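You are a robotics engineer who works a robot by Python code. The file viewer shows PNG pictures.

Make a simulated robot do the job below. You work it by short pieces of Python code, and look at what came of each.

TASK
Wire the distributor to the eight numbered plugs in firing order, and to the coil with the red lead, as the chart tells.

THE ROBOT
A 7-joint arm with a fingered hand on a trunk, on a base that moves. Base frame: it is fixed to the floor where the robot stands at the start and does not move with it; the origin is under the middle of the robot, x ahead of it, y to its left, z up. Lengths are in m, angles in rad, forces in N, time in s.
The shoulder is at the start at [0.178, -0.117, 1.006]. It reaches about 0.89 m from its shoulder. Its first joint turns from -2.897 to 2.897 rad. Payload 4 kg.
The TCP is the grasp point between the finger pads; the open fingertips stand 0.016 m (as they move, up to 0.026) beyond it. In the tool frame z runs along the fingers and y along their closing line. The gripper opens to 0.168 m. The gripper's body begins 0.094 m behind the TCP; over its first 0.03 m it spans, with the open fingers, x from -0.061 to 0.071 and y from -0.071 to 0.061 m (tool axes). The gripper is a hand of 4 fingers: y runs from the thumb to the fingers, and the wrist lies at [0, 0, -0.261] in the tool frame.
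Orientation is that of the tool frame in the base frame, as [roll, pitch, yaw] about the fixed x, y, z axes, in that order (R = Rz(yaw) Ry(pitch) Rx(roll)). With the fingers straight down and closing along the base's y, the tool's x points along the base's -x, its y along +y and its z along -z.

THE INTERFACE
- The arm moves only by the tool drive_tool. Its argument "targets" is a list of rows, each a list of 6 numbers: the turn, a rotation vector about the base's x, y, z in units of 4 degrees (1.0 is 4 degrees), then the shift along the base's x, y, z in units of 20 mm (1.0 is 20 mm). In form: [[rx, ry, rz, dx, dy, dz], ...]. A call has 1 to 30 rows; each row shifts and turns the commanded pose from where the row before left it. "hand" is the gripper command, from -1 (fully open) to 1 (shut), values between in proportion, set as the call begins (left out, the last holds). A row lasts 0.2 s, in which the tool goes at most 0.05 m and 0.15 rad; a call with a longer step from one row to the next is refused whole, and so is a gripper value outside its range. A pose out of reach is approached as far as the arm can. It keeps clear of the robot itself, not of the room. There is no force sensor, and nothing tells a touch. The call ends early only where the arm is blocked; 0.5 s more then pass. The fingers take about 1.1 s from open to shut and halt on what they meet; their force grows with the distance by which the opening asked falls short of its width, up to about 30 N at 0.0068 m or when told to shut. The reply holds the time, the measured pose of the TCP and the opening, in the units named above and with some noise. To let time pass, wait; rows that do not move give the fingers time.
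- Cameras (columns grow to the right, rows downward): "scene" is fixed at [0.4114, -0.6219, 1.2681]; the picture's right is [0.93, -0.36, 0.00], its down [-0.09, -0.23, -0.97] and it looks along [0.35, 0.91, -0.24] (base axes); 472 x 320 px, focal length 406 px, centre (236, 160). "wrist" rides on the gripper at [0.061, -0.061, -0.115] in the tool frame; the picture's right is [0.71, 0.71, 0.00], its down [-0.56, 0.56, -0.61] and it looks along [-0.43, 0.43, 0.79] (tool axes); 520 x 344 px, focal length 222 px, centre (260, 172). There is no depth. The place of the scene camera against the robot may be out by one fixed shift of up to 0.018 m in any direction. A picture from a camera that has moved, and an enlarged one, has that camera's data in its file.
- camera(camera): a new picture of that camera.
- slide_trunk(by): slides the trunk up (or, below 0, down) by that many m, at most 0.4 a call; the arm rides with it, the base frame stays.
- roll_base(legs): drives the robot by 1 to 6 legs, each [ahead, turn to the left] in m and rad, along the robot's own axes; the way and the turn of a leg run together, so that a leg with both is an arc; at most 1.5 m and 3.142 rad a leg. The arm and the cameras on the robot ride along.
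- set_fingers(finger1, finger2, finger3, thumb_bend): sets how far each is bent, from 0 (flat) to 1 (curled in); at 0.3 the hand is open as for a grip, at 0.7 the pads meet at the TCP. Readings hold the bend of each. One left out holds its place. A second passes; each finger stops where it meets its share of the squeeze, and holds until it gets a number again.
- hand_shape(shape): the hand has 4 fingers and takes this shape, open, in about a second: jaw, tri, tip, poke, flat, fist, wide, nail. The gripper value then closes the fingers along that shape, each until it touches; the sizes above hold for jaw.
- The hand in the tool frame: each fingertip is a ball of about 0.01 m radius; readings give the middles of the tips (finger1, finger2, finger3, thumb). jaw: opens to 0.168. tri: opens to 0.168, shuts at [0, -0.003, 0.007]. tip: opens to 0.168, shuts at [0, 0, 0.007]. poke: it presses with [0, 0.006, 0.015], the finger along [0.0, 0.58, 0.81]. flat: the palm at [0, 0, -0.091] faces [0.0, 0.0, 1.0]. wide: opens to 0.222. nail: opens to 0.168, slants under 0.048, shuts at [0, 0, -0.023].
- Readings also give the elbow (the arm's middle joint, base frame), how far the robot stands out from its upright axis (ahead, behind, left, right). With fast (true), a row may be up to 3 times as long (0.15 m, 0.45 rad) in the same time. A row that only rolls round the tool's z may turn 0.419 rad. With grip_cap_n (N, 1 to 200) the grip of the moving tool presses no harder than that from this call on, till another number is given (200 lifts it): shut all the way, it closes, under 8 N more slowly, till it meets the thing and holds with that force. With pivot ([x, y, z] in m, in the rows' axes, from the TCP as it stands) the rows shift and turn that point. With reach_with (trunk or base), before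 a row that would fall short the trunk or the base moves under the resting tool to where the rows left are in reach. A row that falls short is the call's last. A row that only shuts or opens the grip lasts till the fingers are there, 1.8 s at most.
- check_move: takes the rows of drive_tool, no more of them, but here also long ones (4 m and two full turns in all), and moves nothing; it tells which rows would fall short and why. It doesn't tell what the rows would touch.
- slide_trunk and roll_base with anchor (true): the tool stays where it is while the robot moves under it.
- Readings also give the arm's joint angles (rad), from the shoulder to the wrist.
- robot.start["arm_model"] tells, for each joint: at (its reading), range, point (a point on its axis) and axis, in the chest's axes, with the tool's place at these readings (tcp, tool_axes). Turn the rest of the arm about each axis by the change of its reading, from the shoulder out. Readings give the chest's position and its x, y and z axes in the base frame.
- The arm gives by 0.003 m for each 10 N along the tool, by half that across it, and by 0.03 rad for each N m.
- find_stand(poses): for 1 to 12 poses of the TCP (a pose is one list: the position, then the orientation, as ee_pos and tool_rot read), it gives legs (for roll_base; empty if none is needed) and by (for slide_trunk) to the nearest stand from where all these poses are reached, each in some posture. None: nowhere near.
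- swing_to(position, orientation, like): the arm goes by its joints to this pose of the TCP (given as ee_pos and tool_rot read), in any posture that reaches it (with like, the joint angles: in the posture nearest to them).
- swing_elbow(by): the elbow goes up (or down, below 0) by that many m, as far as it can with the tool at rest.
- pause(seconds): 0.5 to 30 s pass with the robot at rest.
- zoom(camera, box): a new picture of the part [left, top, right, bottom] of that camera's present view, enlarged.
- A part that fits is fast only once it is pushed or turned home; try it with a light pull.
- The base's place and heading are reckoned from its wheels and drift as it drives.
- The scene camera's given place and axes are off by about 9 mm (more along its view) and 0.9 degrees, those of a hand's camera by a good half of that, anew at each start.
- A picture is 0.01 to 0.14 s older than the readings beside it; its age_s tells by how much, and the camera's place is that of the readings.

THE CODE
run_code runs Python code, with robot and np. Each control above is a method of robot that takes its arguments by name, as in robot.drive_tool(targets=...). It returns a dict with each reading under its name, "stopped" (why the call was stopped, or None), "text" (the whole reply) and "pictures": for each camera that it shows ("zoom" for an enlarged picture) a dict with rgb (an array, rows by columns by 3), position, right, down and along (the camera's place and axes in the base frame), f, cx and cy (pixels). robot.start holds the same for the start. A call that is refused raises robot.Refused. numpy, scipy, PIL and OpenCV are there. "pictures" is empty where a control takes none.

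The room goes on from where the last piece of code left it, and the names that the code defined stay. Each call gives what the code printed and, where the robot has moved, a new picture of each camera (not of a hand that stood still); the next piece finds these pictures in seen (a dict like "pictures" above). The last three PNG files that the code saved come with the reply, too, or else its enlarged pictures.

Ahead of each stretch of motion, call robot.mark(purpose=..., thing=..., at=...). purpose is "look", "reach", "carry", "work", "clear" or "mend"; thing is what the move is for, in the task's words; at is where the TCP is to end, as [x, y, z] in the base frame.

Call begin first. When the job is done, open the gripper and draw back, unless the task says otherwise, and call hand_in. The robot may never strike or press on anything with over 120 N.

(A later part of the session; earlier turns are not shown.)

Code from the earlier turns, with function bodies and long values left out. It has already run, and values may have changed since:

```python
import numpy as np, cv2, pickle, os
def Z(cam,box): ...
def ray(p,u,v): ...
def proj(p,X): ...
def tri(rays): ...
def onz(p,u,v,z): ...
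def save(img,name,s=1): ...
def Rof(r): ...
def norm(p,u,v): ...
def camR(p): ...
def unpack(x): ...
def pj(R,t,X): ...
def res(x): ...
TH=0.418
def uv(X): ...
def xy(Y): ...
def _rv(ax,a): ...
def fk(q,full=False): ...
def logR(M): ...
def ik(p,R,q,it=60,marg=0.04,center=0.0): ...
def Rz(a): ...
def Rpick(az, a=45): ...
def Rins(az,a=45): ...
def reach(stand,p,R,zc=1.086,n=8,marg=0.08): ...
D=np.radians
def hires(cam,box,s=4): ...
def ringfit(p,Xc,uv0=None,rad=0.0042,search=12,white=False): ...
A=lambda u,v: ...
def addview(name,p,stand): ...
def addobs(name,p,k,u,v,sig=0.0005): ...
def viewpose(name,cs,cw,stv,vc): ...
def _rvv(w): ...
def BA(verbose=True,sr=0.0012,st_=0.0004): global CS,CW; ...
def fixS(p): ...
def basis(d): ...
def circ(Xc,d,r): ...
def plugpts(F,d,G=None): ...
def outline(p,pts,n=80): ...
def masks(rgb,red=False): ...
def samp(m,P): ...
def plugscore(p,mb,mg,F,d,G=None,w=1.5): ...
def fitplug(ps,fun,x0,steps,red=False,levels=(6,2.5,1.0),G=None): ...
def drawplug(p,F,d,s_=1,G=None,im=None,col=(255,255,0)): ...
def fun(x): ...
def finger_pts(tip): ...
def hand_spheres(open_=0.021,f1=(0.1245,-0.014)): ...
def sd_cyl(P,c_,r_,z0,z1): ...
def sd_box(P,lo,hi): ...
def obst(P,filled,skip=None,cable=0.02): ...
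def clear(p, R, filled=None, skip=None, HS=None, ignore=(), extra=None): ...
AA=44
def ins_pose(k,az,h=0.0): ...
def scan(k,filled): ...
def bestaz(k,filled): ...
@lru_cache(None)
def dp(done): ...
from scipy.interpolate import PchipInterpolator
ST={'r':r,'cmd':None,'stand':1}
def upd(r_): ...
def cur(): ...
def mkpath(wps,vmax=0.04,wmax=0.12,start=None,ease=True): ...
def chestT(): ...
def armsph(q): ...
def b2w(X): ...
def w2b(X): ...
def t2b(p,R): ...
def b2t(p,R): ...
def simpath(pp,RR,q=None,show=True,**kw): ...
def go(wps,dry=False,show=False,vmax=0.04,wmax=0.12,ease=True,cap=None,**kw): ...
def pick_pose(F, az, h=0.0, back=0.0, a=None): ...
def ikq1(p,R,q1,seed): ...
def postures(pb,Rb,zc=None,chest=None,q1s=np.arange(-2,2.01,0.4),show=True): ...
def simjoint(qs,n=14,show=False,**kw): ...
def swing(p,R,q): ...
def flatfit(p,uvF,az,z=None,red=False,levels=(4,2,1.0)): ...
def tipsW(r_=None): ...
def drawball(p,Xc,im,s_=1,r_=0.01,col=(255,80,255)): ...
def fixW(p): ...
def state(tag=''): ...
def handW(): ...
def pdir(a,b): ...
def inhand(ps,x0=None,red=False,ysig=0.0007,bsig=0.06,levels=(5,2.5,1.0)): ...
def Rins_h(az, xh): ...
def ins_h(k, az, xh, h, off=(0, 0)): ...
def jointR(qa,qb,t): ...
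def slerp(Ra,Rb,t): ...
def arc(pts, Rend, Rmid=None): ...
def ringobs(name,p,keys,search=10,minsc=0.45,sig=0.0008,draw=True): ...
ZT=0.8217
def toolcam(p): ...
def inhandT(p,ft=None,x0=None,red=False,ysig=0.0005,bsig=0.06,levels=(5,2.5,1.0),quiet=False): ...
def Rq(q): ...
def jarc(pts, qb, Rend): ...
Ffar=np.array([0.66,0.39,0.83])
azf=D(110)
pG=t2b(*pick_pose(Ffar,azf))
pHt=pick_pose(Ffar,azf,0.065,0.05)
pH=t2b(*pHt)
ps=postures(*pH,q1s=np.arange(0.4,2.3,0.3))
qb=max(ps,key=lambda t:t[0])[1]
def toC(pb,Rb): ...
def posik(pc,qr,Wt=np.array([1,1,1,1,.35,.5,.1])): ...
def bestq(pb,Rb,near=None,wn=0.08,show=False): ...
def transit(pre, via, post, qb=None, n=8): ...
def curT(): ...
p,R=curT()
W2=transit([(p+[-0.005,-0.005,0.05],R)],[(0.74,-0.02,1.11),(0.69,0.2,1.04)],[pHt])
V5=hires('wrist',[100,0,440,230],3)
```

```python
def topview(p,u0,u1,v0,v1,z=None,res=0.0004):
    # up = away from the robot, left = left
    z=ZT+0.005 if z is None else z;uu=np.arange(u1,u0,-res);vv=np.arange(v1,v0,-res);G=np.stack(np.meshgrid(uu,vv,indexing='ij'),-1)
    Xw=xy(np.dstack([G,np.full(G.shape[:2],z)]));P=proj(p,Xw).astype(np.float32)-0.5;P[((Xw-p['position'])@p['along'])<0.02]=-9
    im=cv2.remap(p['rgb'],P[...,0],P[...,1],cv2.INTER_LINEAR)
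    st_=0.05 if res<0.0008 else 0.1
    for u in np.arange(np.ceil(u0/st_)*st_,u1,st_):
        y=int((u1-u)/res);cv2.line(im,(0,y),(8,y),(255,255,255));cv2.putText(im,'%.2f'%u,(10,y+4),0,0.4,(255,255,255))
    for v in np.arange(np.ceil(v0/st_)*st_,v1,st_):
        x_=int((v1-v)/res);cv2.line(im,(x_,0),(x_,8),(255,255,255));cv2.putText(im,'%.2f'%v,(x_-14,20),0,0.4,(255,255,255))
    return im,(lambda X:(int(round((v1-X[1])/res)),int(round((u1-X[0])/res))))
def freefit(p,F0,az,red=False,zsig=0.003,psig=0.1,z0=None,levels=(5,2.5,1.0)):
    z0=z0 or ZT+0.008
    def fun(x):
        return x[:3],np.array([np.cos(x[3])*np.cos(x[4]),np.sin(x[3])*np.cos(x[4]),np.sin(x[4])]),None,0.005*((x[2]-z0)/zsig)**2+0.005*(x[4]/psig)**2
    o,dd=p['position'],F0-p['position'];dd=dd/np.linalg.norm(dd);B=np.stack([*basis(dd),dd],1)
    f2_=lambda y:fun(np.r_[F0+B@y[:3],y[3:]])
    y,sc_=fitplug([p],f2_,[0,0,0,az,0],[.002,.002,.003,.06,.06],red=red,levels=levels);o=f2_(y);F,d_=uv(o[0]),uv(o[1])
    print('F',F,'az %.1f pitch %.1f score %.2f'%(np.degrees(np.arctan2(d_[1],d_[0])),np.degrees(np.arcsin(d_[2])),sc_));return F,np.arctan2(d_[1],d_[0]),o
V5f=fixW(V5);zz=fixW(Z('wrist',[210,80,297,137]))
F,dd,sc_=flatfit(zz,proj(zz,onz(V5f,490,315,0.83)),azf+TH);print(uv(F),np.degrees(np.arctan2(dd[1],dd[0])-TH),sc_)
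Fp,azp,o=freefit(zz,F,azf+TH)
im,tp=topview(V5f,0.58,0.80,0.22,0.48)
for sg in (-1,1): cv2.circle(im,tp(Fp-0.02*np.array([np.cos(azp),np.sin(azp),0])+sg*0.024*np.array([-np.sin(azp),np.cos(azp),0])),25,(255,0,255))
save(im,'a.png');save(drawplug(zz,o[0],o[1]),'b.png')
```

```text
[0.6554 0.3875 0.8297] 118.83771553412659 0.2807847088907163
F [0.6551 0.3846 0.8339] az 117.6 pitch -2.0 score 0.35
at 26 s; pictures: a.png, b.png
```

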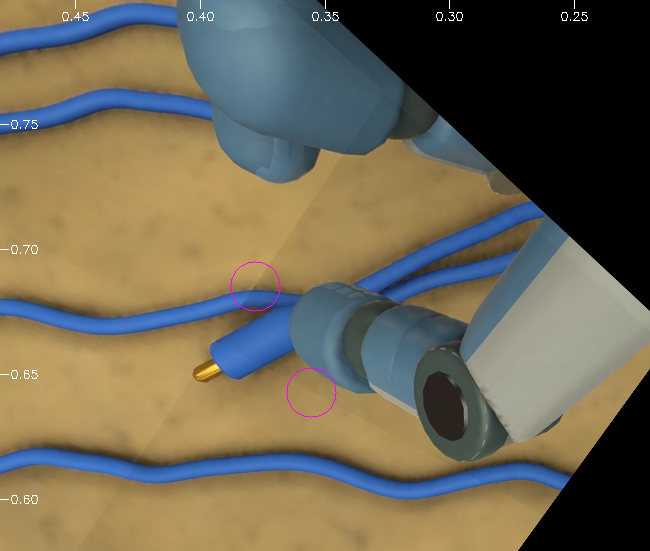

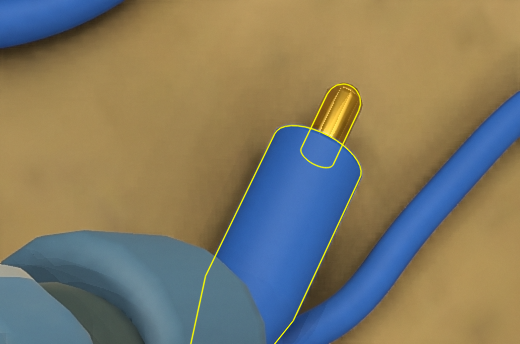

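```python
GS=0.020
def grip_pose(F,az,zc,h=0.0,back=0.0,roll=0.0,a=None,side=0.0,gs=None):
    d_=np.array([np.cos(az),np.sin(az),0]);R=_rv(d_,D(roll))@Rpick(az,a or AA);g_=np.array([F[0],F[1],zc+h])-d_*((gs or GS)+back)+side*R[:,1]
    return g_-R@np.array([0,0,0.0078]),R
go([t2b(*grip_pose(Fp,azp,0.8355,0.018,0.006,-9))],vmax=0.025);state()
z2=fixW(Z('wrist',[205,105,309,174]))
def fun(x): return x[:3],np.array([np.cos(x[3])*np.cos(x[4]),np.sin(x[3])*np.cos(x[4]),np.sin(x[4])])
x,sc_=fitplug([zz,z2],fun,np.r_[xy(Fp),azp+TH,-0.03],[.002,.002,.002,.05,.05]);print(uv(x[:3]),np.degrees([x[3]-TH,x[4]]),sc_)
save(np.hstack([drawplug(zz,*fun(x)),drawplug(z2,*fun(x))]),'a.png')
```

```text
t 27.0 at [0.6671 0.3558 0.8599] err mm [-1.5 -1.2  0.9] rot [-0.001  0.004 -0.002] q [0.309, -1.056, 0.546, 2.292, -0.696, -0.072, 0.3] trunk 1.086
 t 27.0 err [-1.5 -1.2  0.9] [-0.001  0.004 -0.002] bend [0.04, 0.63, 1.0, 0.63] f2 [-0.0008, 0.0236, 0.0068] th [-0.0007, -0.0243, 0.0057] f3 [0.0238, 0.0001, -0.0516] tipz [0.8581 0.8517]
[0.6556 0.386  0.8309] [117.6792  -1.5753] 0.24929532516807654
at 27 s; pictures: scene, wrist, a.png
```

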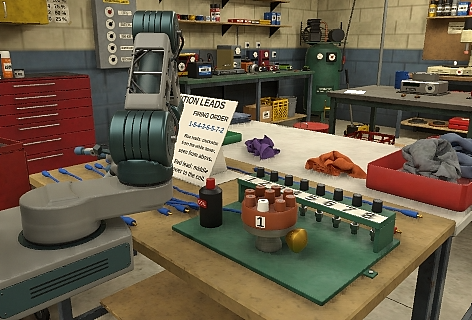

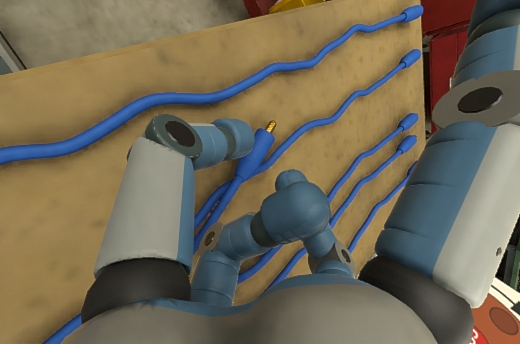

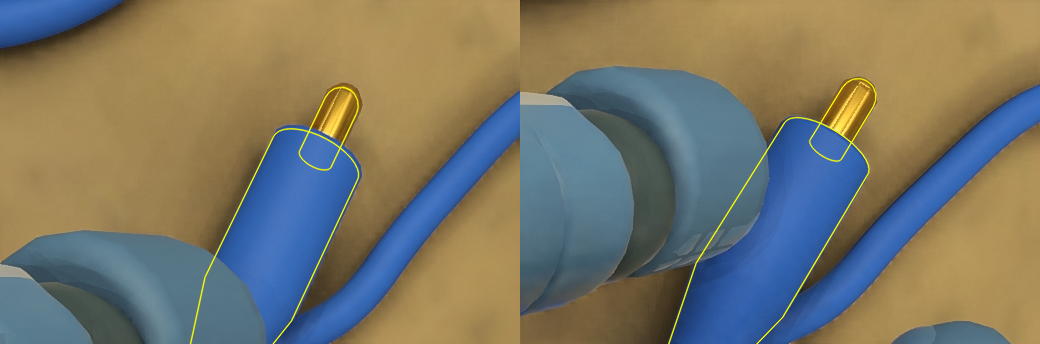

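```python
Fp=uv(x[:3]);azp=x[3]-TH
go([t2b(*grip_pose(Fp,azp,0.8340,0,0,-9,gs=0.018))],vmax=0.012);state()
r=upd(robot.set_fingers(finger2=0.70,thumb_bend=0.70));state()
wz=Z('wrist',[205,105,335,191]);xh,im=inhandT(wz);save(im,'a.png')
```

```text
t 28.0 at [0.6653 0.3635 0.8405] err mm [ 0.2 -1.3  1. ] rot [-0.003  0.005 -0.005] q [0.288, -1.054, 0.627, 2.269, -0.695, -0.126, 0.281] trunk 1.0861
 t 28.0 err [ 0.2 -1.3  1. ] [-0.003  0.005 -0.005] bend [0.04, 0.63, 1.0, 0.63] f2 [-0.0008, 0.0236, 0.0068] th [-0.0007, -0.0243, 0.0057] f3 [0.0238, 0.0001, -0.0516] tipz [0.8387 0.8323]
 t 29.4 err [-0.  -1.4  1.3] [-0.002  0.004  0.001] bend [0.04, 0.66, 1.0, 0.66] f2 [-0.0005, 0.0175, 0.0062] th [-0.0003, -0.0216, 0.008] f3 [0.0238, 0.0001, -0.0516] tipz [0.8387 0.8316]
F [ 0.0112 -0.0016  0.0204] a 47.4 b -0.5 grip 17.7 mm behind face axis out by 0.4 mm sep 39.1 score 0.39
at 29 s; pictures: scene, wrist, a.png
```

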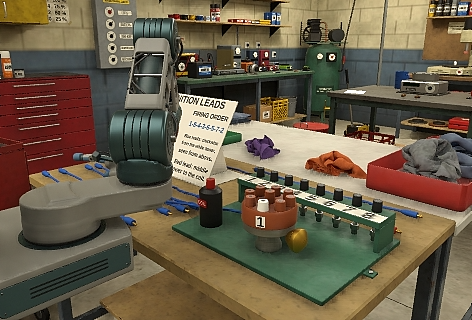

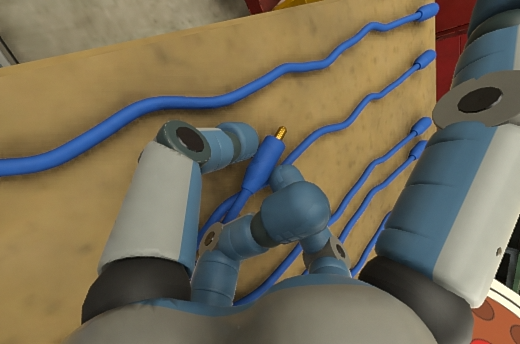

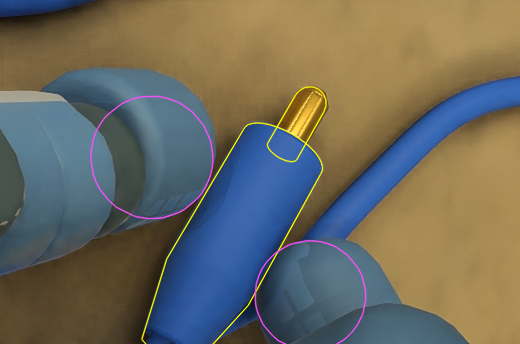

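```python
p,R=ST['cmd'];go([(p+[0,0,0.002],R)]);state()
r=upd(robot.set_fingers(finger2=0.70,thumb_bend=0.70));state()
wz=Z('wrist',[205,105,335,191]);xh,im=inhandT(wz);save(im,'a.png')
```

```text
t 30.7 at [0.6657 0.3633 0.8426] err mm [ 0.6 -1.4  1.1] rot [ 0.001  0.003 -0.002] q [0.288, -1.054, 0.62, 2.269, -0.693, -0.119, 0.278] trunk 1.086
 t 30.7 err [ 0.6 -1.4  1.1] [ 0.001  0.003 -0.002] bend [0.04, 0.68, 1.0, 0.67] f2 [0.0004, 0.0129, 0.0087] th [0.0, -0.0192, 0.008] f3 [0.0238, 0.0001, -0.0516] tipz [0.8387 0.834 ]
 t 31.9 err [ 0.9 -1.1  0.6] [-0.001  0.005  0.003] bend [0.04, 0.68, 1.0, 0.69] f2 [0.0002, 0.0115, 0.0076] th [0.0002, -0.0168, 0.0096] f3 [0.0238, 0.0001, -0.0516] tipz [0.8386 0.8329]
F [ 0.0097 -0.0038  0.0266] a 43.2 b -2.5 grip 19.3 mm behind face axis out by 6.6 mm sep 28.4 score 0.27
at 32 s; pictures: scene, wrist, a.png
```

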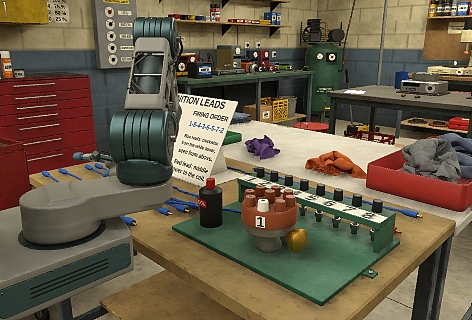

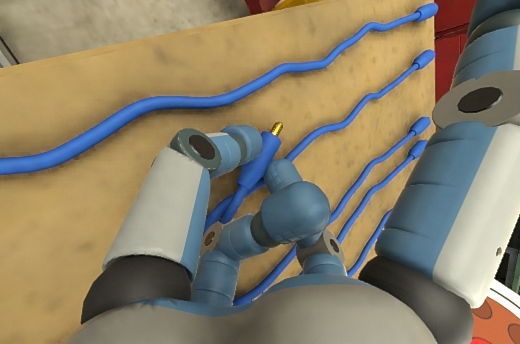

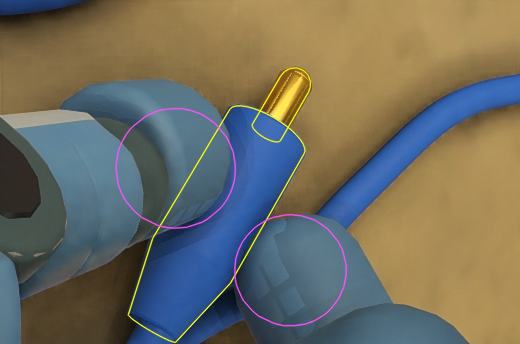

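```python
r=upd(robot.set_fingers(finger2=0.65,thumb_bend=0.635));state()
z3=fixW(Z('wrist',[185,95,345,201]))
Fp,azp,o=freefit(z3,xy(Fp),azp+TH,zsig=0.001)
im,tp=topview(z3,0.62,0.72,0.31,0.43,z=ZT+0.0035,res=0.00025)
for t in uv(tipsW()[[1,3]]): cv2.circle(im,tp(t),40,(255,0,255))
cv2.line(im,tp(Fp),tp(Fp-0.042*uv(o[1])),(255,255,0))
save(im,'a.png');save(drawplug(z3,o[0],o[1]),'b.png')
```

```text
t 33.1 err [-0.2 -1.8  0.5] [-0.001  0.005  0.001] bend [0.04, 0.66, 1.0, 0.64] f2 [0.0007, 0.0184, 0.0077] th [0.0003, -0.0257, 0.0082] f3 [0.0238, 0.0001, -0.0516] tipz [0.8398 0.8325]
F [0.6536 0.3842 0.8316] az 119.8 pitch -1.6 score 0.41
at 33 s; pictures: scene, wrist, a.png, b.png
```

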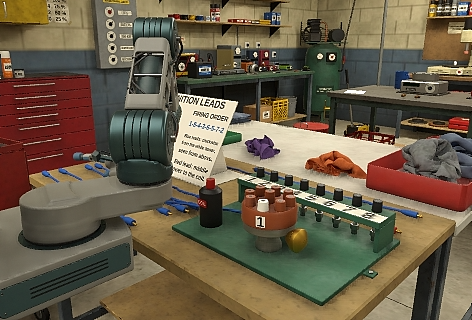

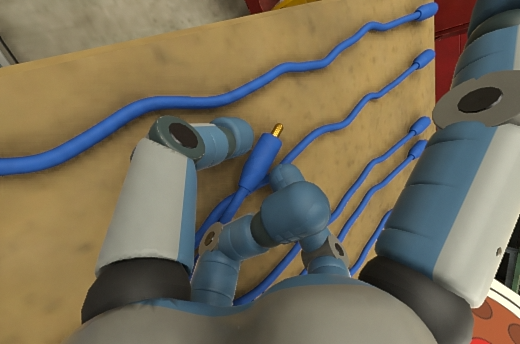

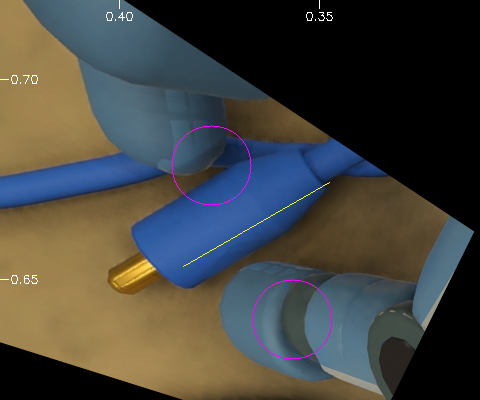

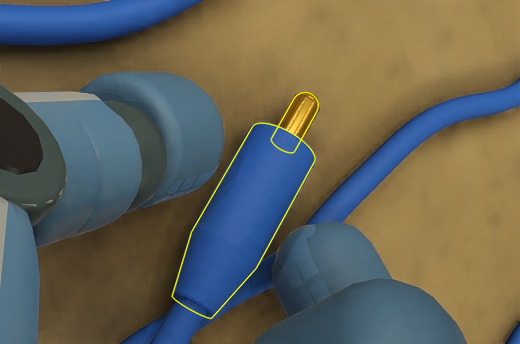

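```python
ft=np.array(ST['r']['fingertips']);b2=uv(tipsW()[1])
def pose_by_f2(P,az,roll):
    d_=np.array([np.cos(az),np.sin(az),0]);R=_rv(d_,D(roll))@Rpick(az,AA);return t2b(np.array(P)-R@ft[1],R)
go([pose_by_f2([0.6745,b2[1]-0.001,0.8372],D(121),-6)+(0.004,),pose_by_f2([0.670,b2[1]-0.002,0.8345],D(124),-2.5)+(0.004,),pose_by_f2([0.666,b2[1]-0.003,0.8325],D(127),0)+(0.004,)]);state()
z3=fixW(Z('wrist',[185,95,345,201]))
Fp,azp,o=freefit(z3,xy(Fp+[-0.012,-0.005,0]),azp+TH+0.12,zsig=0.001,levels=(8,4,2,1))
im,tp=topview(z3,0.60,0.70,0.31,0.43,z=ZT+0.0035,res=0.00025)
for t in uv(tipsW()[[1,3]]): cv2.circle(im,tp(t),40,(255,0,255))
cv2.line(im,tp(Fp),tp(Fp-0.042*uv(o[1])),(255,255,0))
save(im,'a.png');save(drawplug(z3,o[0],o[1]),'b.png')
```

```text
t 34.7 at [0.6553 0.3587 0.8383] err mm [0.4 0.4 0.7] rot [-0.001  0.003  0.006] q [0.241, -0.946, 0.703, 2.096, -0.787, 0.201, 0.288] trunk 1.0861
 t 34.7 err [0.4 0.4 0.7] [-0.001  0.003  0.006] bend [0.04, 0.65, 1.0, 0.64] f2 [0.0007, 0.0184, 0.0077] th [0.0002, -0.0266, 0.0091] f3 [0.0238, 0.0001, -0.0516] tipz [0.8332 0.832 ]
F [0.6392 0.3769 0.83  ] az 129.0 pitch -1.3 score 0.49
at 35 s; pictures: scene, wrist, a.png, b.png
```

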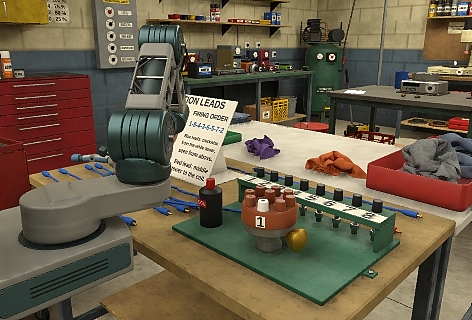

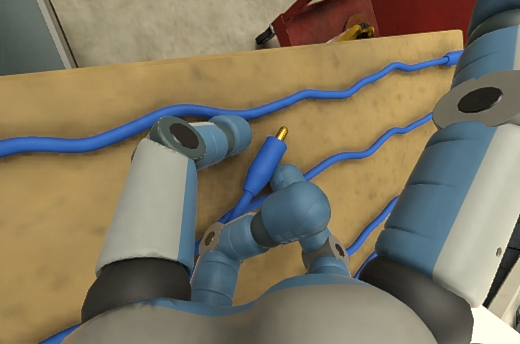

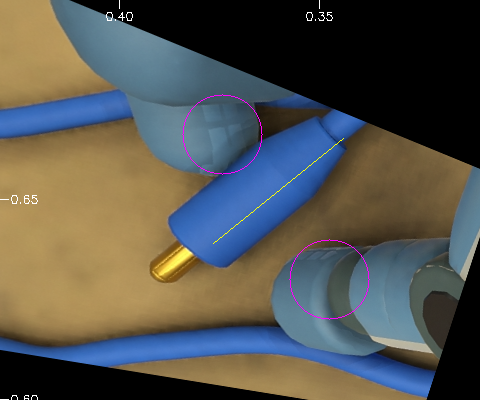

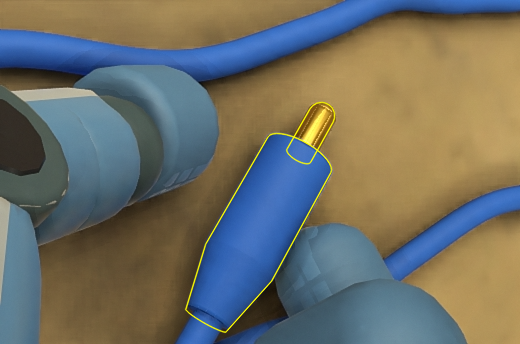

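```python
r=upd(robot.set_fingers(finger2=0.68,thumb_bend=0.68));state()
wz=Z('wrist',[205,105,335,191]);xh,im=inhandT(wz);save(im,'a.png')
```

```text
t 35.8 err [-0.2 -1.   1.2] [-0.003  0.005  0.005] bend [0.04, 0.68, 1.0, 0.65] f2 [-0.0004, 0.0137, 0.0059] th [0.0005, -0.0275, 0.012] f3 [0.0238, 0.0001, -0.0516] tipz [0.8342 0.8307]
F [ 0.0096 -0.0072  0.0206] a 59.5 b -0.2 grip 14.9 mm behind face axis out by -2.3 mm sep 41.7 score 0.40
at 36 s; pictures: scene, wrist, a.png
```

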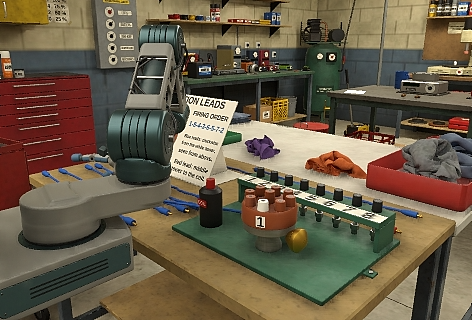

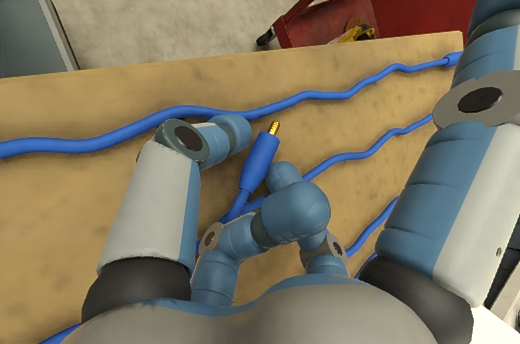

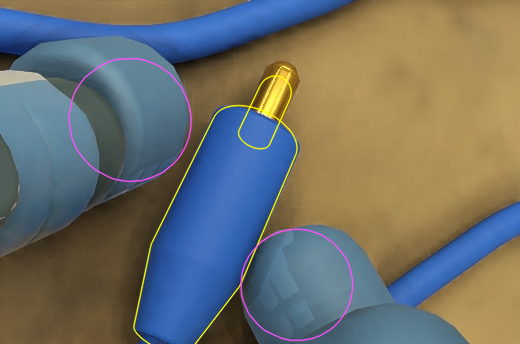

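```python
p,R=ST['cmd'];go([(p+[0,0,0.0015],R)]);state()
wz=Z('wrist',[205,105,335,191]);xh,im=inhandT(wz);save(im,'a.png')
```

```text
t 36.7 at [0.654  0.3586 0.8392] err mm [-0.8 -0.2  0.1] rot [-0.003  0.005  0.004] q [0.239, -0.944, 0.7, 2.096, -0.789, 0.208, 0.291] trunk 1.086
 t 36.7 err [-0.8 -0.2  0.1] [-0.003  0.005  0.004] bend [0.04, 0.68, 1.0, 0.65] f2 [0.0004, 0.0141, 0.0074] th [-0.0009, -0.0259, 0.0112] f3 [0.0238, 0.0001, -0.0516] tipz [0.8341 0.8307]
F [ 0.0109 -0.0074  0.019 ] a 47.3 b -5.5 grip 14.8 mm behind face axis out by -1.6 mm sep 40.2 score 0.40
at 37 s; pictures: scene, wrist, a.png
```

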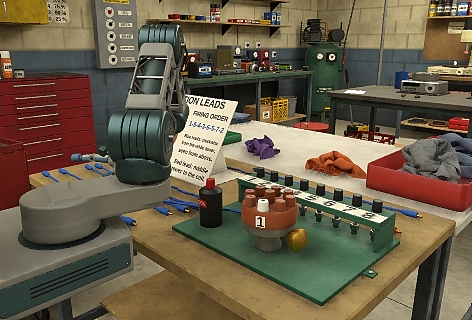

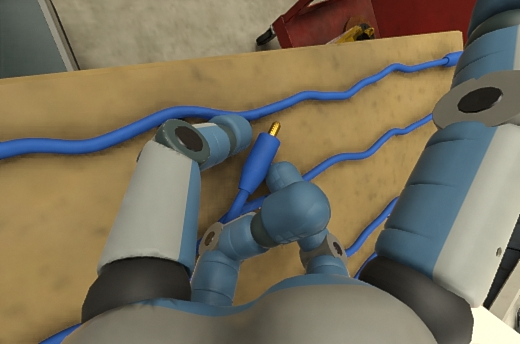

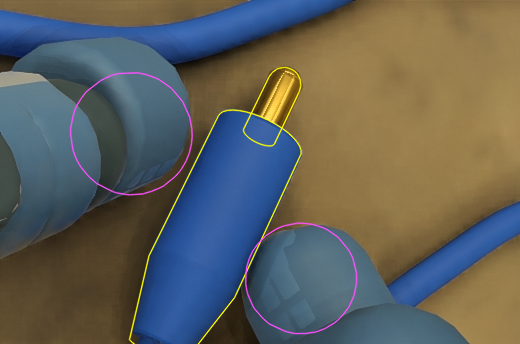

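```python
p,R=ST['cmd'];go([(p+[0,0,0.0025],R)]);state()
wz=Z('wrist',[205,105,335,191]);xh,im=inhandT(wz);save(im,'a.png')
```

```text
t 37.3 at [0.654  0.3585 0.8421] err mm [-0.7 -0.3  0.5] rot [-0.001  0.001  0.005] q [0.239, -0.946, 0.691, 2.098, -0.789, 0.208, 0.295] trunk 1.086
 t 37.3 err [-0.7 -0.3  0.5] [-0.001  0.001  0.005] bend [0.04, 0.68, 1.0, 0.66] f2 [0.0004, 0.0141, 0.0074] th [0.0003, -0.0248, 0.0105] f3 [0.0238, 0.0001, -0.0516] tipz [0.837  0.8348]
F [ 0.0095 -0.0058  0.0207] a 47.2 b -2.7 grip 14.9 mm behind face axis out by 1.3 mm sep 39.0 score 0.46
at 37 s; pictures: scene, wrist, a.png
```

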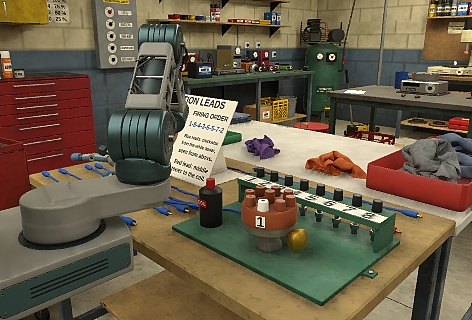

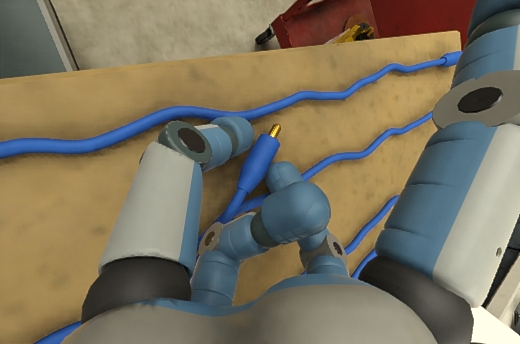

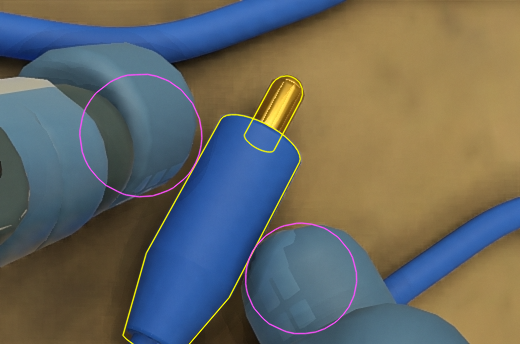

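```python
r=upd(robot.set_fingers(finger2=0.68,thumb_bend=0.68));state()
wz=Z('wrist',[205,105,335,191]);xh,im=inhandT(wz);save(im,'a.png')
```

```text
t 38.8 err [-0.5 -0.2  0.6] [0.001 0.002 0.002] bend [0.04, 0.67, 1.0, 0.68] f2 [0.0004, 0.016, 0.0079] th [0.0001, -0.0126, 0.006] f3 [0.0238, 0.0001, -0.0516] tipz [0.8368 0.838 ]
F [ 0.0077 -0.0002  0.0253] a 45.0 b -4.9 grip 18.4 mm behind face axis out by 7.7 mm sep 28.7 score 0.29
at 39 s; pictures: scene, wrist, a.png
```

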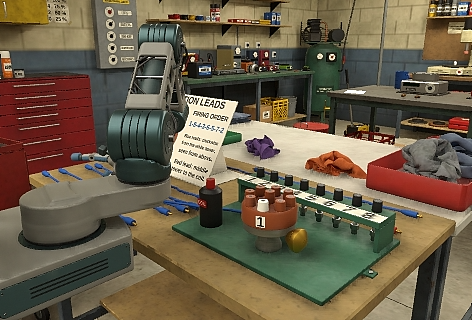

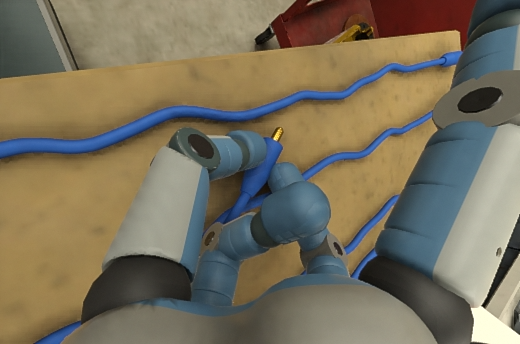

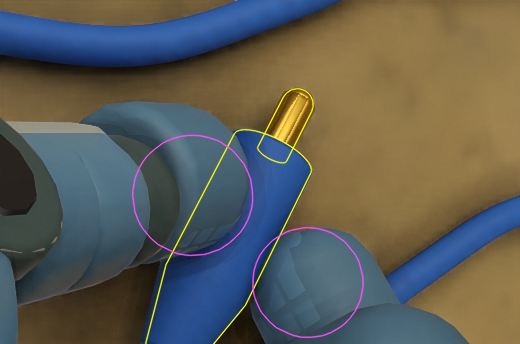

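```python
p,R=ST['cmd'];go([(p+[0,0,-0.009],R,0.005)]);state()
wz=Z('wrist',[205,105,335,191]);xh,im=inhandT(wz);save(im,'a.png')
```

```text
t 39.9 at [0.6543 0.3591 0.838 ] err mm [-0.7  0.4  5.4] rot [0.008 0.004 0.002] q [0.241, -0.942, 0.71, 2.093, -0.792, 0.195, 0.279] trunk 1.0861
 t 39.9 err [-0.7  0.4  5.4] [0.008 0.004 0.002] bend [0.04, 0.67, 1.0, 0.68] f2 [0.0001, 0.0148, 0.0074] th [-0.0002, -0.0154, 0.0083] f3 [0.0238, 0.0001, -0.0516] tipz [0.8329 0.8318]
F [ 0.0103 -0.0021  0.0215] a 43.5 b -3.6 grip 17.0 mm behind face axis out by 2.8 mm sep 30.2 score 0.31
at 40 s; pictures: scene, wrist, a.png
```

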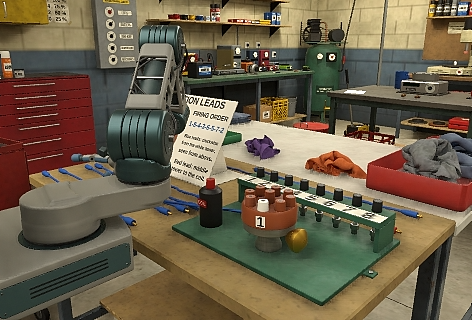

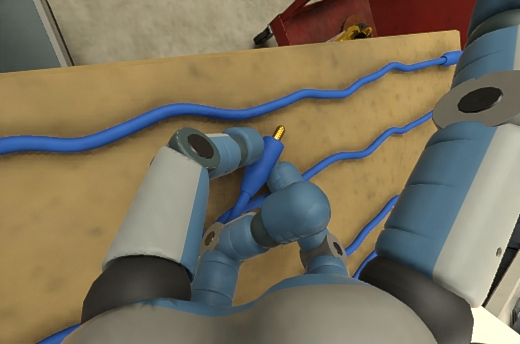

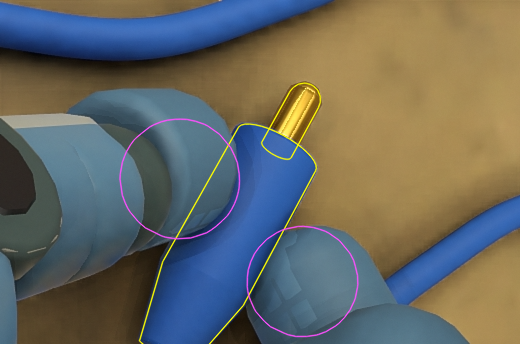

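```python
def meas(x0=None,red=False):
    wz=Z('wrist',[205,105,335,191]);x_,im=inhandT(wz,x0=x0,red=red);return x_,im,wz
p,R=ST['cmd'];go([(p+[0,0,0.012],R,0.008),(p+[0,0,0.032],R,0.014)]);state()
xh,im,wzA=meas(xh);save(im,'a.png')
```

```text
t 41.3 at [0.6542 0.3593 0.8647] err mm [-0.9  0.5  0.1] rot [-0.     0.     0.003] q [0.236, -0.942, 0.611, 2.115, -0.798, 0.251, 0.34] trunk 1.086
 t 41.3 err [-0.9  0.5  0.1] [-0.     0.     0.003] bend [0.04, 0.66, 1.0, 0.69] f2 [0.0003, 0.0159, 0.0079] th [-0.0001, -0.0133, 0.0071] f3 [0.0238, 0.0001, -0.0516] tipz [0.8592 0.8595]
F [0.0102 0.     0.022 ] a 37.8 b -2.8 grip 16.9 mm behind face axis out by 5.3 mm sep 29.2 score 0.33
at 41 s; pictures: scene, wrist, a.png
```

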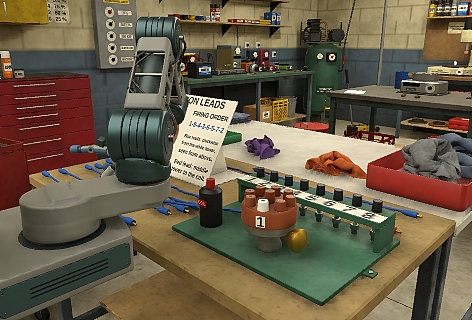

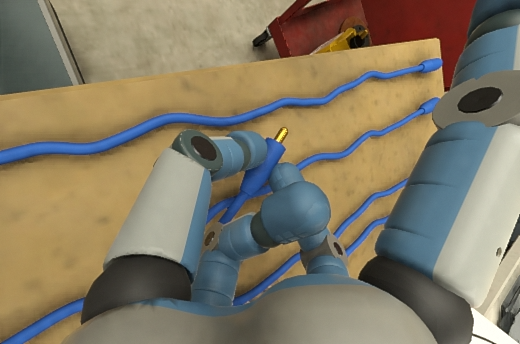

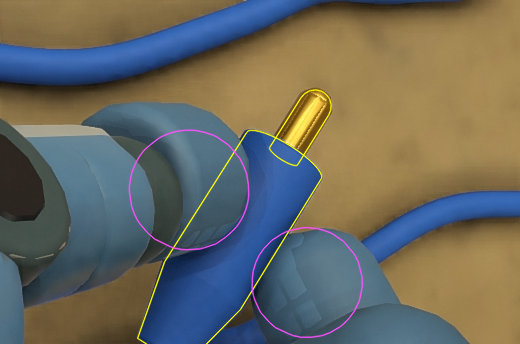

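```python
p,R=ST['cmd'];go([(p+[0,0,-0.022],R,0.014),(p+[0,0,-0.033],R,0.005)],cap=3);state()
xh,im,wzB=meas();save(im,'a.png')
```

```text
t 46.0 at [0.6552 0.3593 0.8373] err mm [-0.   0.9  5.7] rot [ 0.008 -0.001  0.003] q [0.232, -0.935, 0.707, 2.1, -0.787, 0.192, 0.276] trunk 1.0863
 t 46.0 err [-0.   0.9  5.7] [ 0.008 -0.001  0.003] bend [0.04, 0.66, 1.0, 0.68] f2 [0.0003, 0.0159, 0.0079] th [0.0, -0.0133, 0.0079] f3 [0.0242, -0.0002, -0.0528] tipz [0.832  0.8315]
F [0.0104 0.001  0.0221] a 42.9 b -0.2 grip 17.2 mm behind face axis out by 3.4 mm sep 29.2 score 0.32
at 46 s; pictures: scene, wrist, a.png
```

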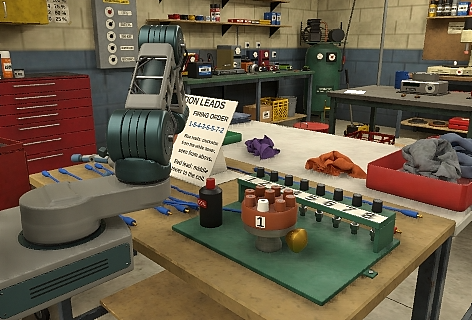

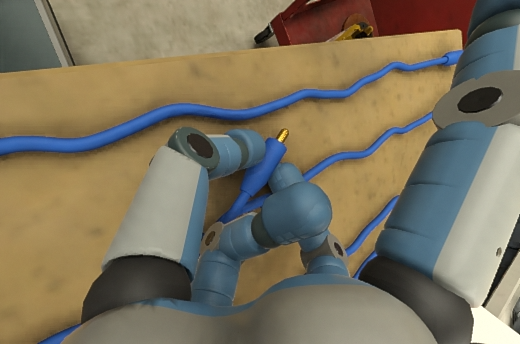

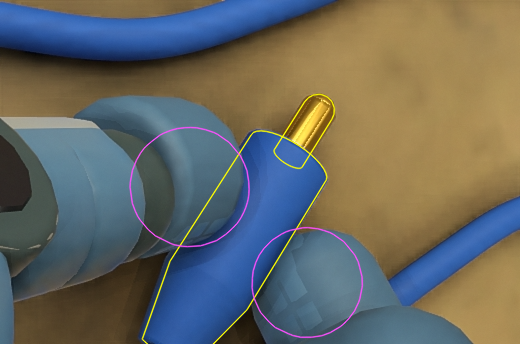

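```python
robot.mark(purpose='mend',thing='dropped blue lead, draw it out from under the rail',at=t2b(*grip_pose([0.635,0.66],D(102),0.86))[0].tolist())
p,R=ST['cmd'];W3=[(p+[0,0,0.014],R,0.01),t2b(*grip_pose([0.638,0.43],D(120),0.862)),t2b(*grip_pose([0.636,0.52],D(108),0.862))]
go(W3,vmax=0.03);state();wzC=Z('wrist',[205,105,335,191]);ftC=ST['r']['fingertips']
go([t2b(*grip_pose([0.635,0.66],D(102),0.862))],vmax=0.03);state();wzD=Z('wrist',[205,105,335,191]);ftD=ST['r']['fingertips']
xC,imC=inhandT(wzC,ftC);xD,imD=inhandT(wzD,ftD);save(np.hstack([imC,imD]),'a.png')
```

```text
t 48.3 at [0.6432 0.4969 0.8676] err mm [-1.   0.7 -0. ] rot [ 0.002  0.001 -0.001] q [-0.016, -1.026, 0.621, 2.026, -0.543, -0.072, 0.857] trunk 1.0894
 t 48.3 err [-1.   0.7 -0. ] [ 0.002  0.001 -0.001] bend [0.04, 0.66, 1.0, 0.68] f2 [0.001, 0.0171, 0.008] th [0.0, -0.0133, 0.0079] f3 [0.024, 0.0003, -0.0516] tipz [0.8626 0.8619]
t 50.0 at [0.6388 0.6373 0.8678] err mm [-2.2  1.3  0.2] rot [ 0.001 -0.001  0.002] q [-0.332, -0.859, 0.792, 1.651, -0.393, 0.019, 1.136] trunk 1.0894
 t 50.0 err [-2.2  1.3  0.2] [ 0.001 -0.001  0.002] bend [0.04, 0.66, 1.0, 0.68] f2 [0.001, 0.0171, 0.008] th [0.0006, -0.0131, 0.0072] f3 [0.024, 0.0003, -0.0516] tipz [0.8628 0.863 ]
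F [0.0101 0.0015 0.0234] a 35.3 b -1.6 grip 16.7 mm behind face axis out by 7.1 mm sep 30.4 score 0.26
F [0.0103 0.0012 0.0235] a 32.9 b -1.8 grip 16.6 mm behind face axis out by 8.2 mm sep 30.2 score 0.18
at 50 s; pictures: scene, wrist, a.png
```

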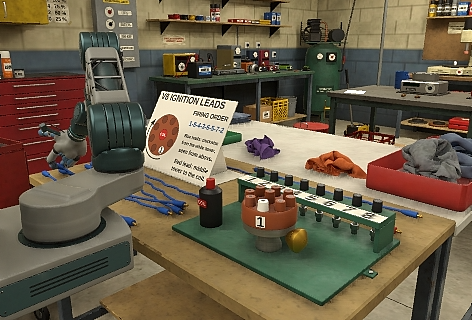

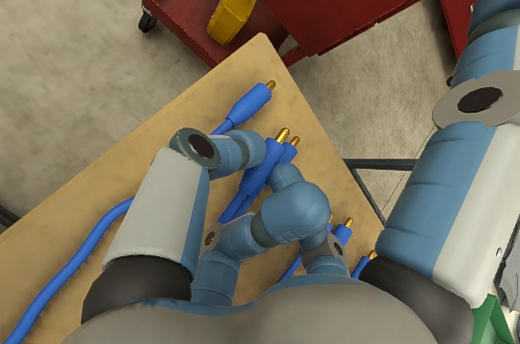

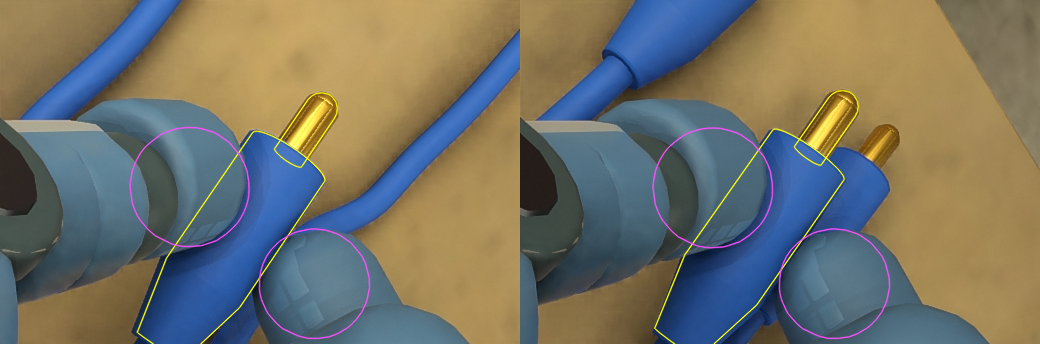

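```python
sz=fixS(Z('scene',[15,135,93,188]));p,R=handW()
im=drawplug(sz,p+R@xD[:3],R@pdir(xD[3],xD[4]),2)
for t in tipsW(): drawball(sz,t,im,2)
save(im,'a.png')
s6=fixS(Z('scene',[110,165,240,253]));save(s6['rgb'],'b.png',2)
```

```text
at 50 s; pictures: a.png, b.png
```

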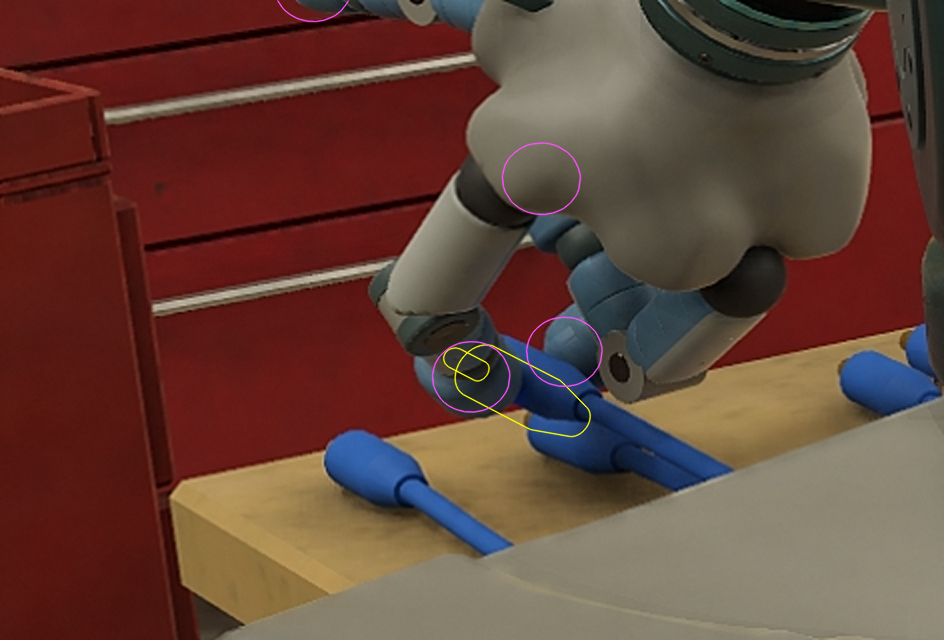

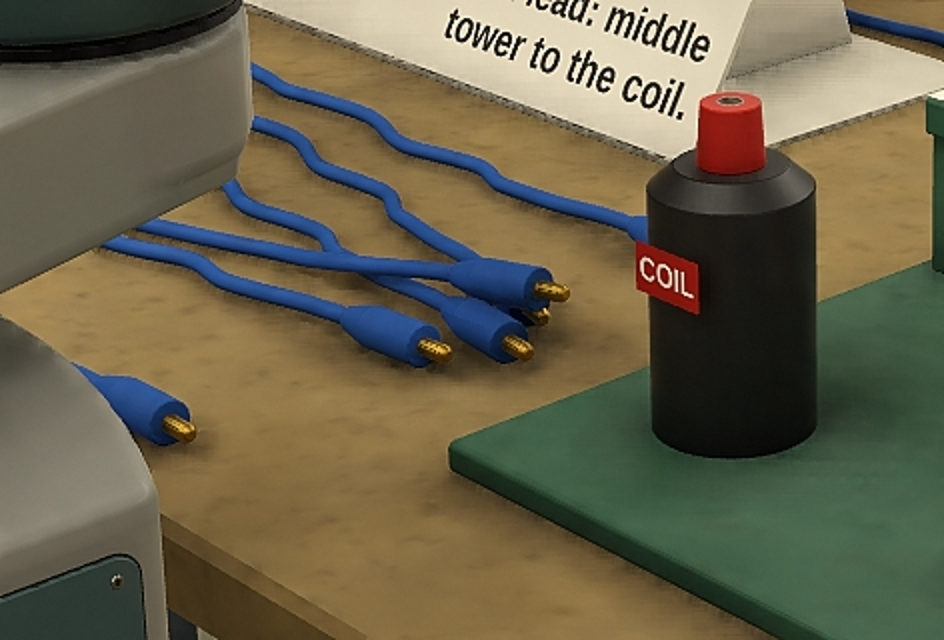

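```python
go([t2b(*grip_pose([0.633,0.66],D(102),0.842))],vmax=0.015)
upd(robot.set_fingers(finger2=0.635,thumb_bend=0.635));state()
s7=fixS(Z('scene',[150,185,228,238]))
F0=onz(s7,*proj(s7,onz(s6,525/2,287/2,0.845)),0.845)
Fp,azp,o=freefit(s7,F0,D(-72)+TH,zsig=0.006,z0=0.845)
save(drawplug(s7,o[0],o[1],2),'a.png')
```

```text
t 50.9 at [0.6378 0.6345 0.8487] err mm [-0.2 -0.8  1.1] rot [0.002 0.    0.005] q [-0.332, -0.862, 0.838, 1.656, -0.391, -0.031, 1.117] trunk 1.0894
 t 52.3 err [-0.3 -0.7  0.9] [0.001 0.    0.002] bend [0.04, 0.65, 1.0, 0.67] f2 [-0.0001, 0.0192, 0.0084] th [-0.0004, -0.0169, 0.0072] f3 [0.024, 0.0003, -0.0516] tipz [0.8424 0.843 ]
F [0.7603 0.0931 0.8423] az -78.1 pitch 4.3 score 0.37
at 52 s; pictures: scene, wrist, a.png
```

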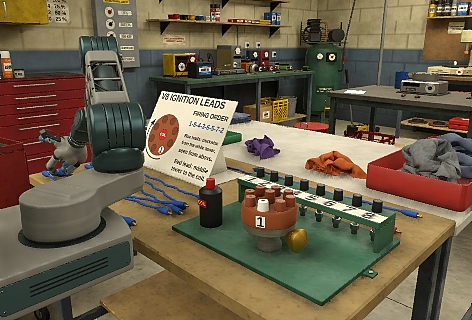

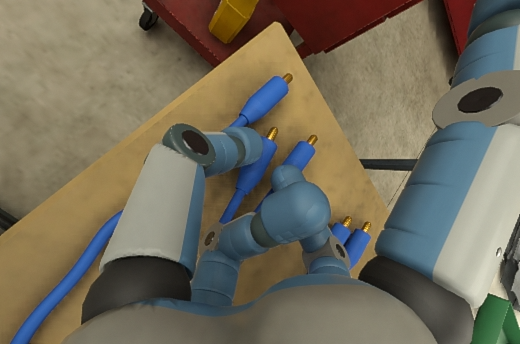

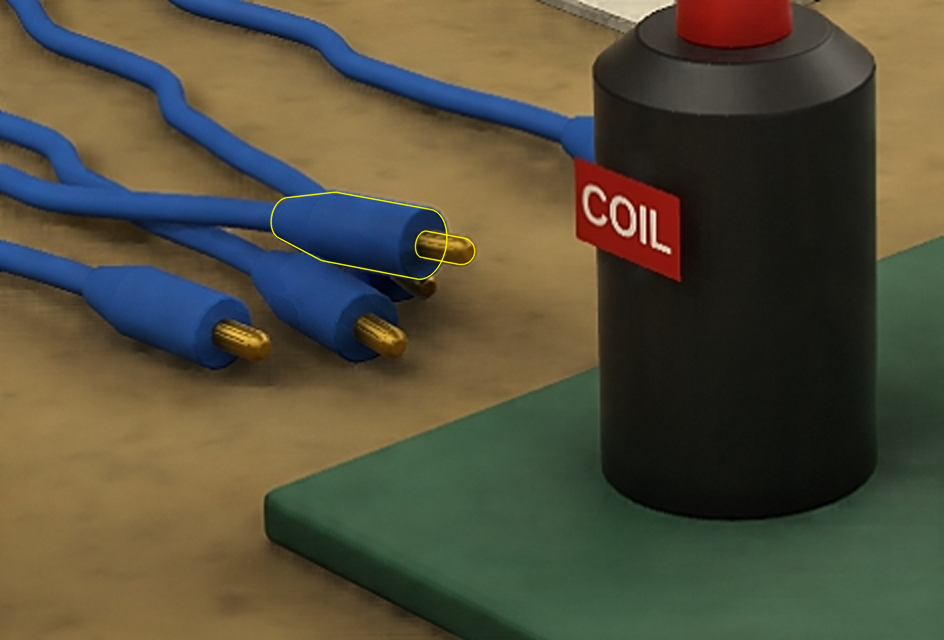

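```python
p,R=curT();hov=grip_pose(Fp,azp,0.842,0.06,0.045)
qb=bestq(*t2b(*grip_pose(Fp,azp,0.842)),wn=0.02,show=True);print(qb)
W4=transit([(p+[0,0,0.04],R,0.025)],[(0.68,0.45,1.0),(0.73,0.27,1.0)],[hov],qb=qb,n=10)
go(W4,dry=True,show=True)
```

```text
[-2.    1.51  0.93  1.56  0.97  0.63  2.82] margin 0.18
[-1.8   1.31  0.84  1.77  0.91  0.57  2.93] margin 0.07
[-1.    0.25  0.6   2.31  0.76  0.55 -2.9 ] margin 0.11
[-0.8  -0.07  0.58  2.35  0.73  0.61 -2.78] margin 0.22
[-0.6  -0.38  0.58  2.34  0.69  0.69 -2.68] margin 0.22
[-0.4  -0.68  0.59  2.29  0.67  0.78 -2.61] margin 0.27
[-0.2  -0.96  0.62  2.2   0.67  0.87 -2.58] margin 0.36
[-0.   -1.21  0.68  2.08  0.69  0.96 -2.59] margin 0.42
[ 0.2  -1.45  0.75  1.92  0.75  1.04 -2.64] margin 0.36
[ 0.4  -1.66  0.85  1.73  0.87  1.11 -2.77] margin 0.23
[ 0.6  -1.87  0.99  1.47  1.09  1.19 -3.  ] margin 0.00
[-0.     -1.2125  0.6783  2.0774  0.6906  0.9558 -2.5862]
0 [-0.33 -0.86  0.84  1.65 -0.39 -0.03  1.12] 0.0 (0.0077, 'table', 'f2')
4 [-0.3  -0.92  0.64  1.7  -0.33  0.14  0.97] 0.0 (0.0676, 'table', 'th')
8 [-0.21 -1.04  0.43  1.83 -0.21  0.27  0.54] 0.0 (0.102, 'table', 'th')
12 [-0.16 -1.15  0.24  1.92 -0.06  0.43  0.09] 0.0 (0.1345, 'table', 'th')
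16 [-0.12 -1.23  0.11  1.99  0.1   0.59 -0.4 ] 0.0 (0.1515, 'table', 'th')
20 [-0.1  -1.28  0.03  2.04  0.27  0.77 -0.92] 0.0 (0.141, 'table', 'f1')
24 [-0.07 -1.29 -0.    2.07  0.47  0.96 -1.5 ] 0.0 (0.1549, 'table', 'f2')
28 [-0.07 -1.25  0.08  2.06  0.69  1.12 -2.09] 0.0 (0.1411, 'table', 'f2')
32 [-0.13 -1.16  0.34  2.05  0.81  1.14 -2.53] 0.0 (0.0966, 'table', 'f2')
35 [-0.18 -1.09  0.54  2.04  0.87  1.12 -2.76] 0.0003 (0.0677, 'table', 'f2')
n 35 ikerr 0.0003 worst (0.0077, 'table', 'f2', 0) q [-0.18 -1.09  0.54  2.04  0.87  1.12 -2.76]
every row is in reach
fingertips at the last pose, as now bent (base frame): [[0.611, 0.38, 1.023], [0.578, 0.483, 0.953], [0.58, 0.483, 1.02], [0.611, 0.493, 0.963]]
at 52 s; pictures: scene, wrist
```

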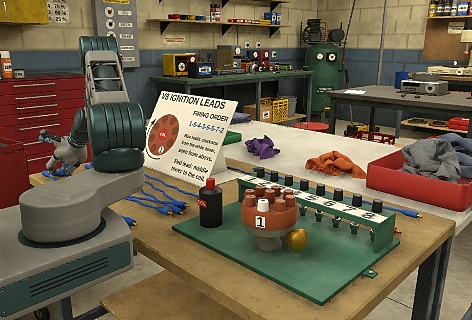

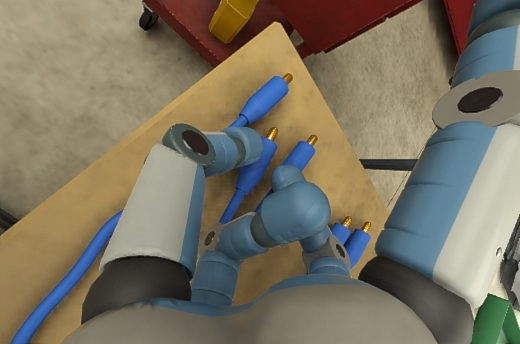

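```python
robot.mark(purpose='reach',thing='first blue lead, near plug',at=t2b(*grip_pose(Fp,azp,0.842))[0].tolist())
go(W4,wmax=0.144,cap=20);state()
V6=fixW(hires('wrist',[100,0,440,230],3));save(V6['rgb'],'a.png')
```

```text
t 59.0 at [0.7468 0.1624 0.9084] err mm [0.8 0.8 0.8] rot [0.001 0.    0.002] q [-0.192, -1.086, 0.524, 2.044, 0.881, 1.127, -2.772] trunk 1.0838
 t 59.0 err [0.8 0.8 0.8] [0.001 0.    0.002] bend [0.04, 0.63, 1.0, 0.63] f2 [0.0003, 0.024, 0.0075] th [-0.0001, -0.0238, 0.0073] f3 [0.024, 0.0003, -0.0516] tipz [0.9032 0.9031]
at 59 s; pictures: scene, wrist, a.png
```

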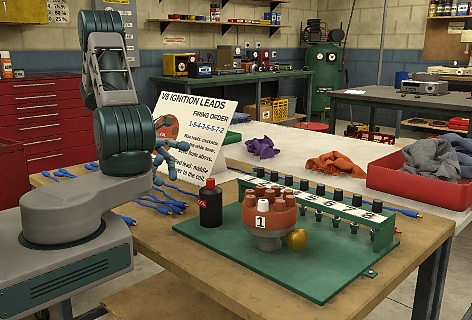

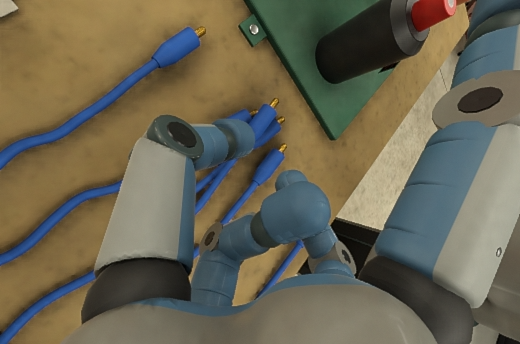

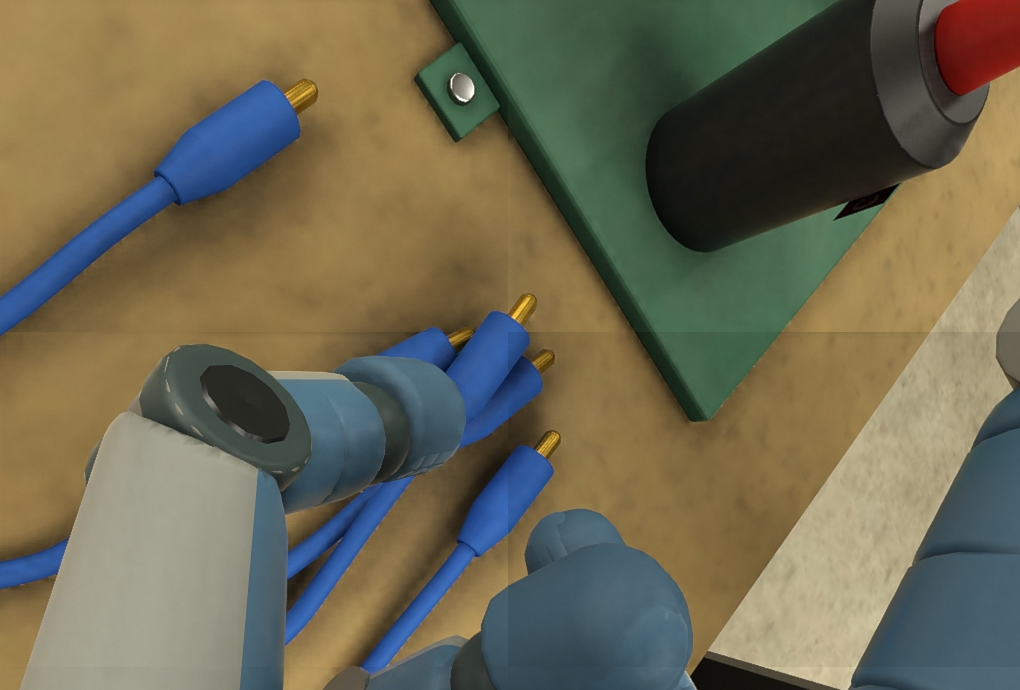

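```python
def fun5(x): return x[:3],np.array([np.cos(x[3])*np.cos(x[4]),np.sin(x[3])*np.cos(x[4]),np.sin(x[4])])
w7=fixW(Z('wrist',[222,85,309,142]));s7=fixS(Z('scene',[150,185,228,238]))
save(w7['rgb'],'a.png',2);save(s7['rgb'],'b.png',2)
```

```text
at 59 s; pictures: a.png, b.png
```

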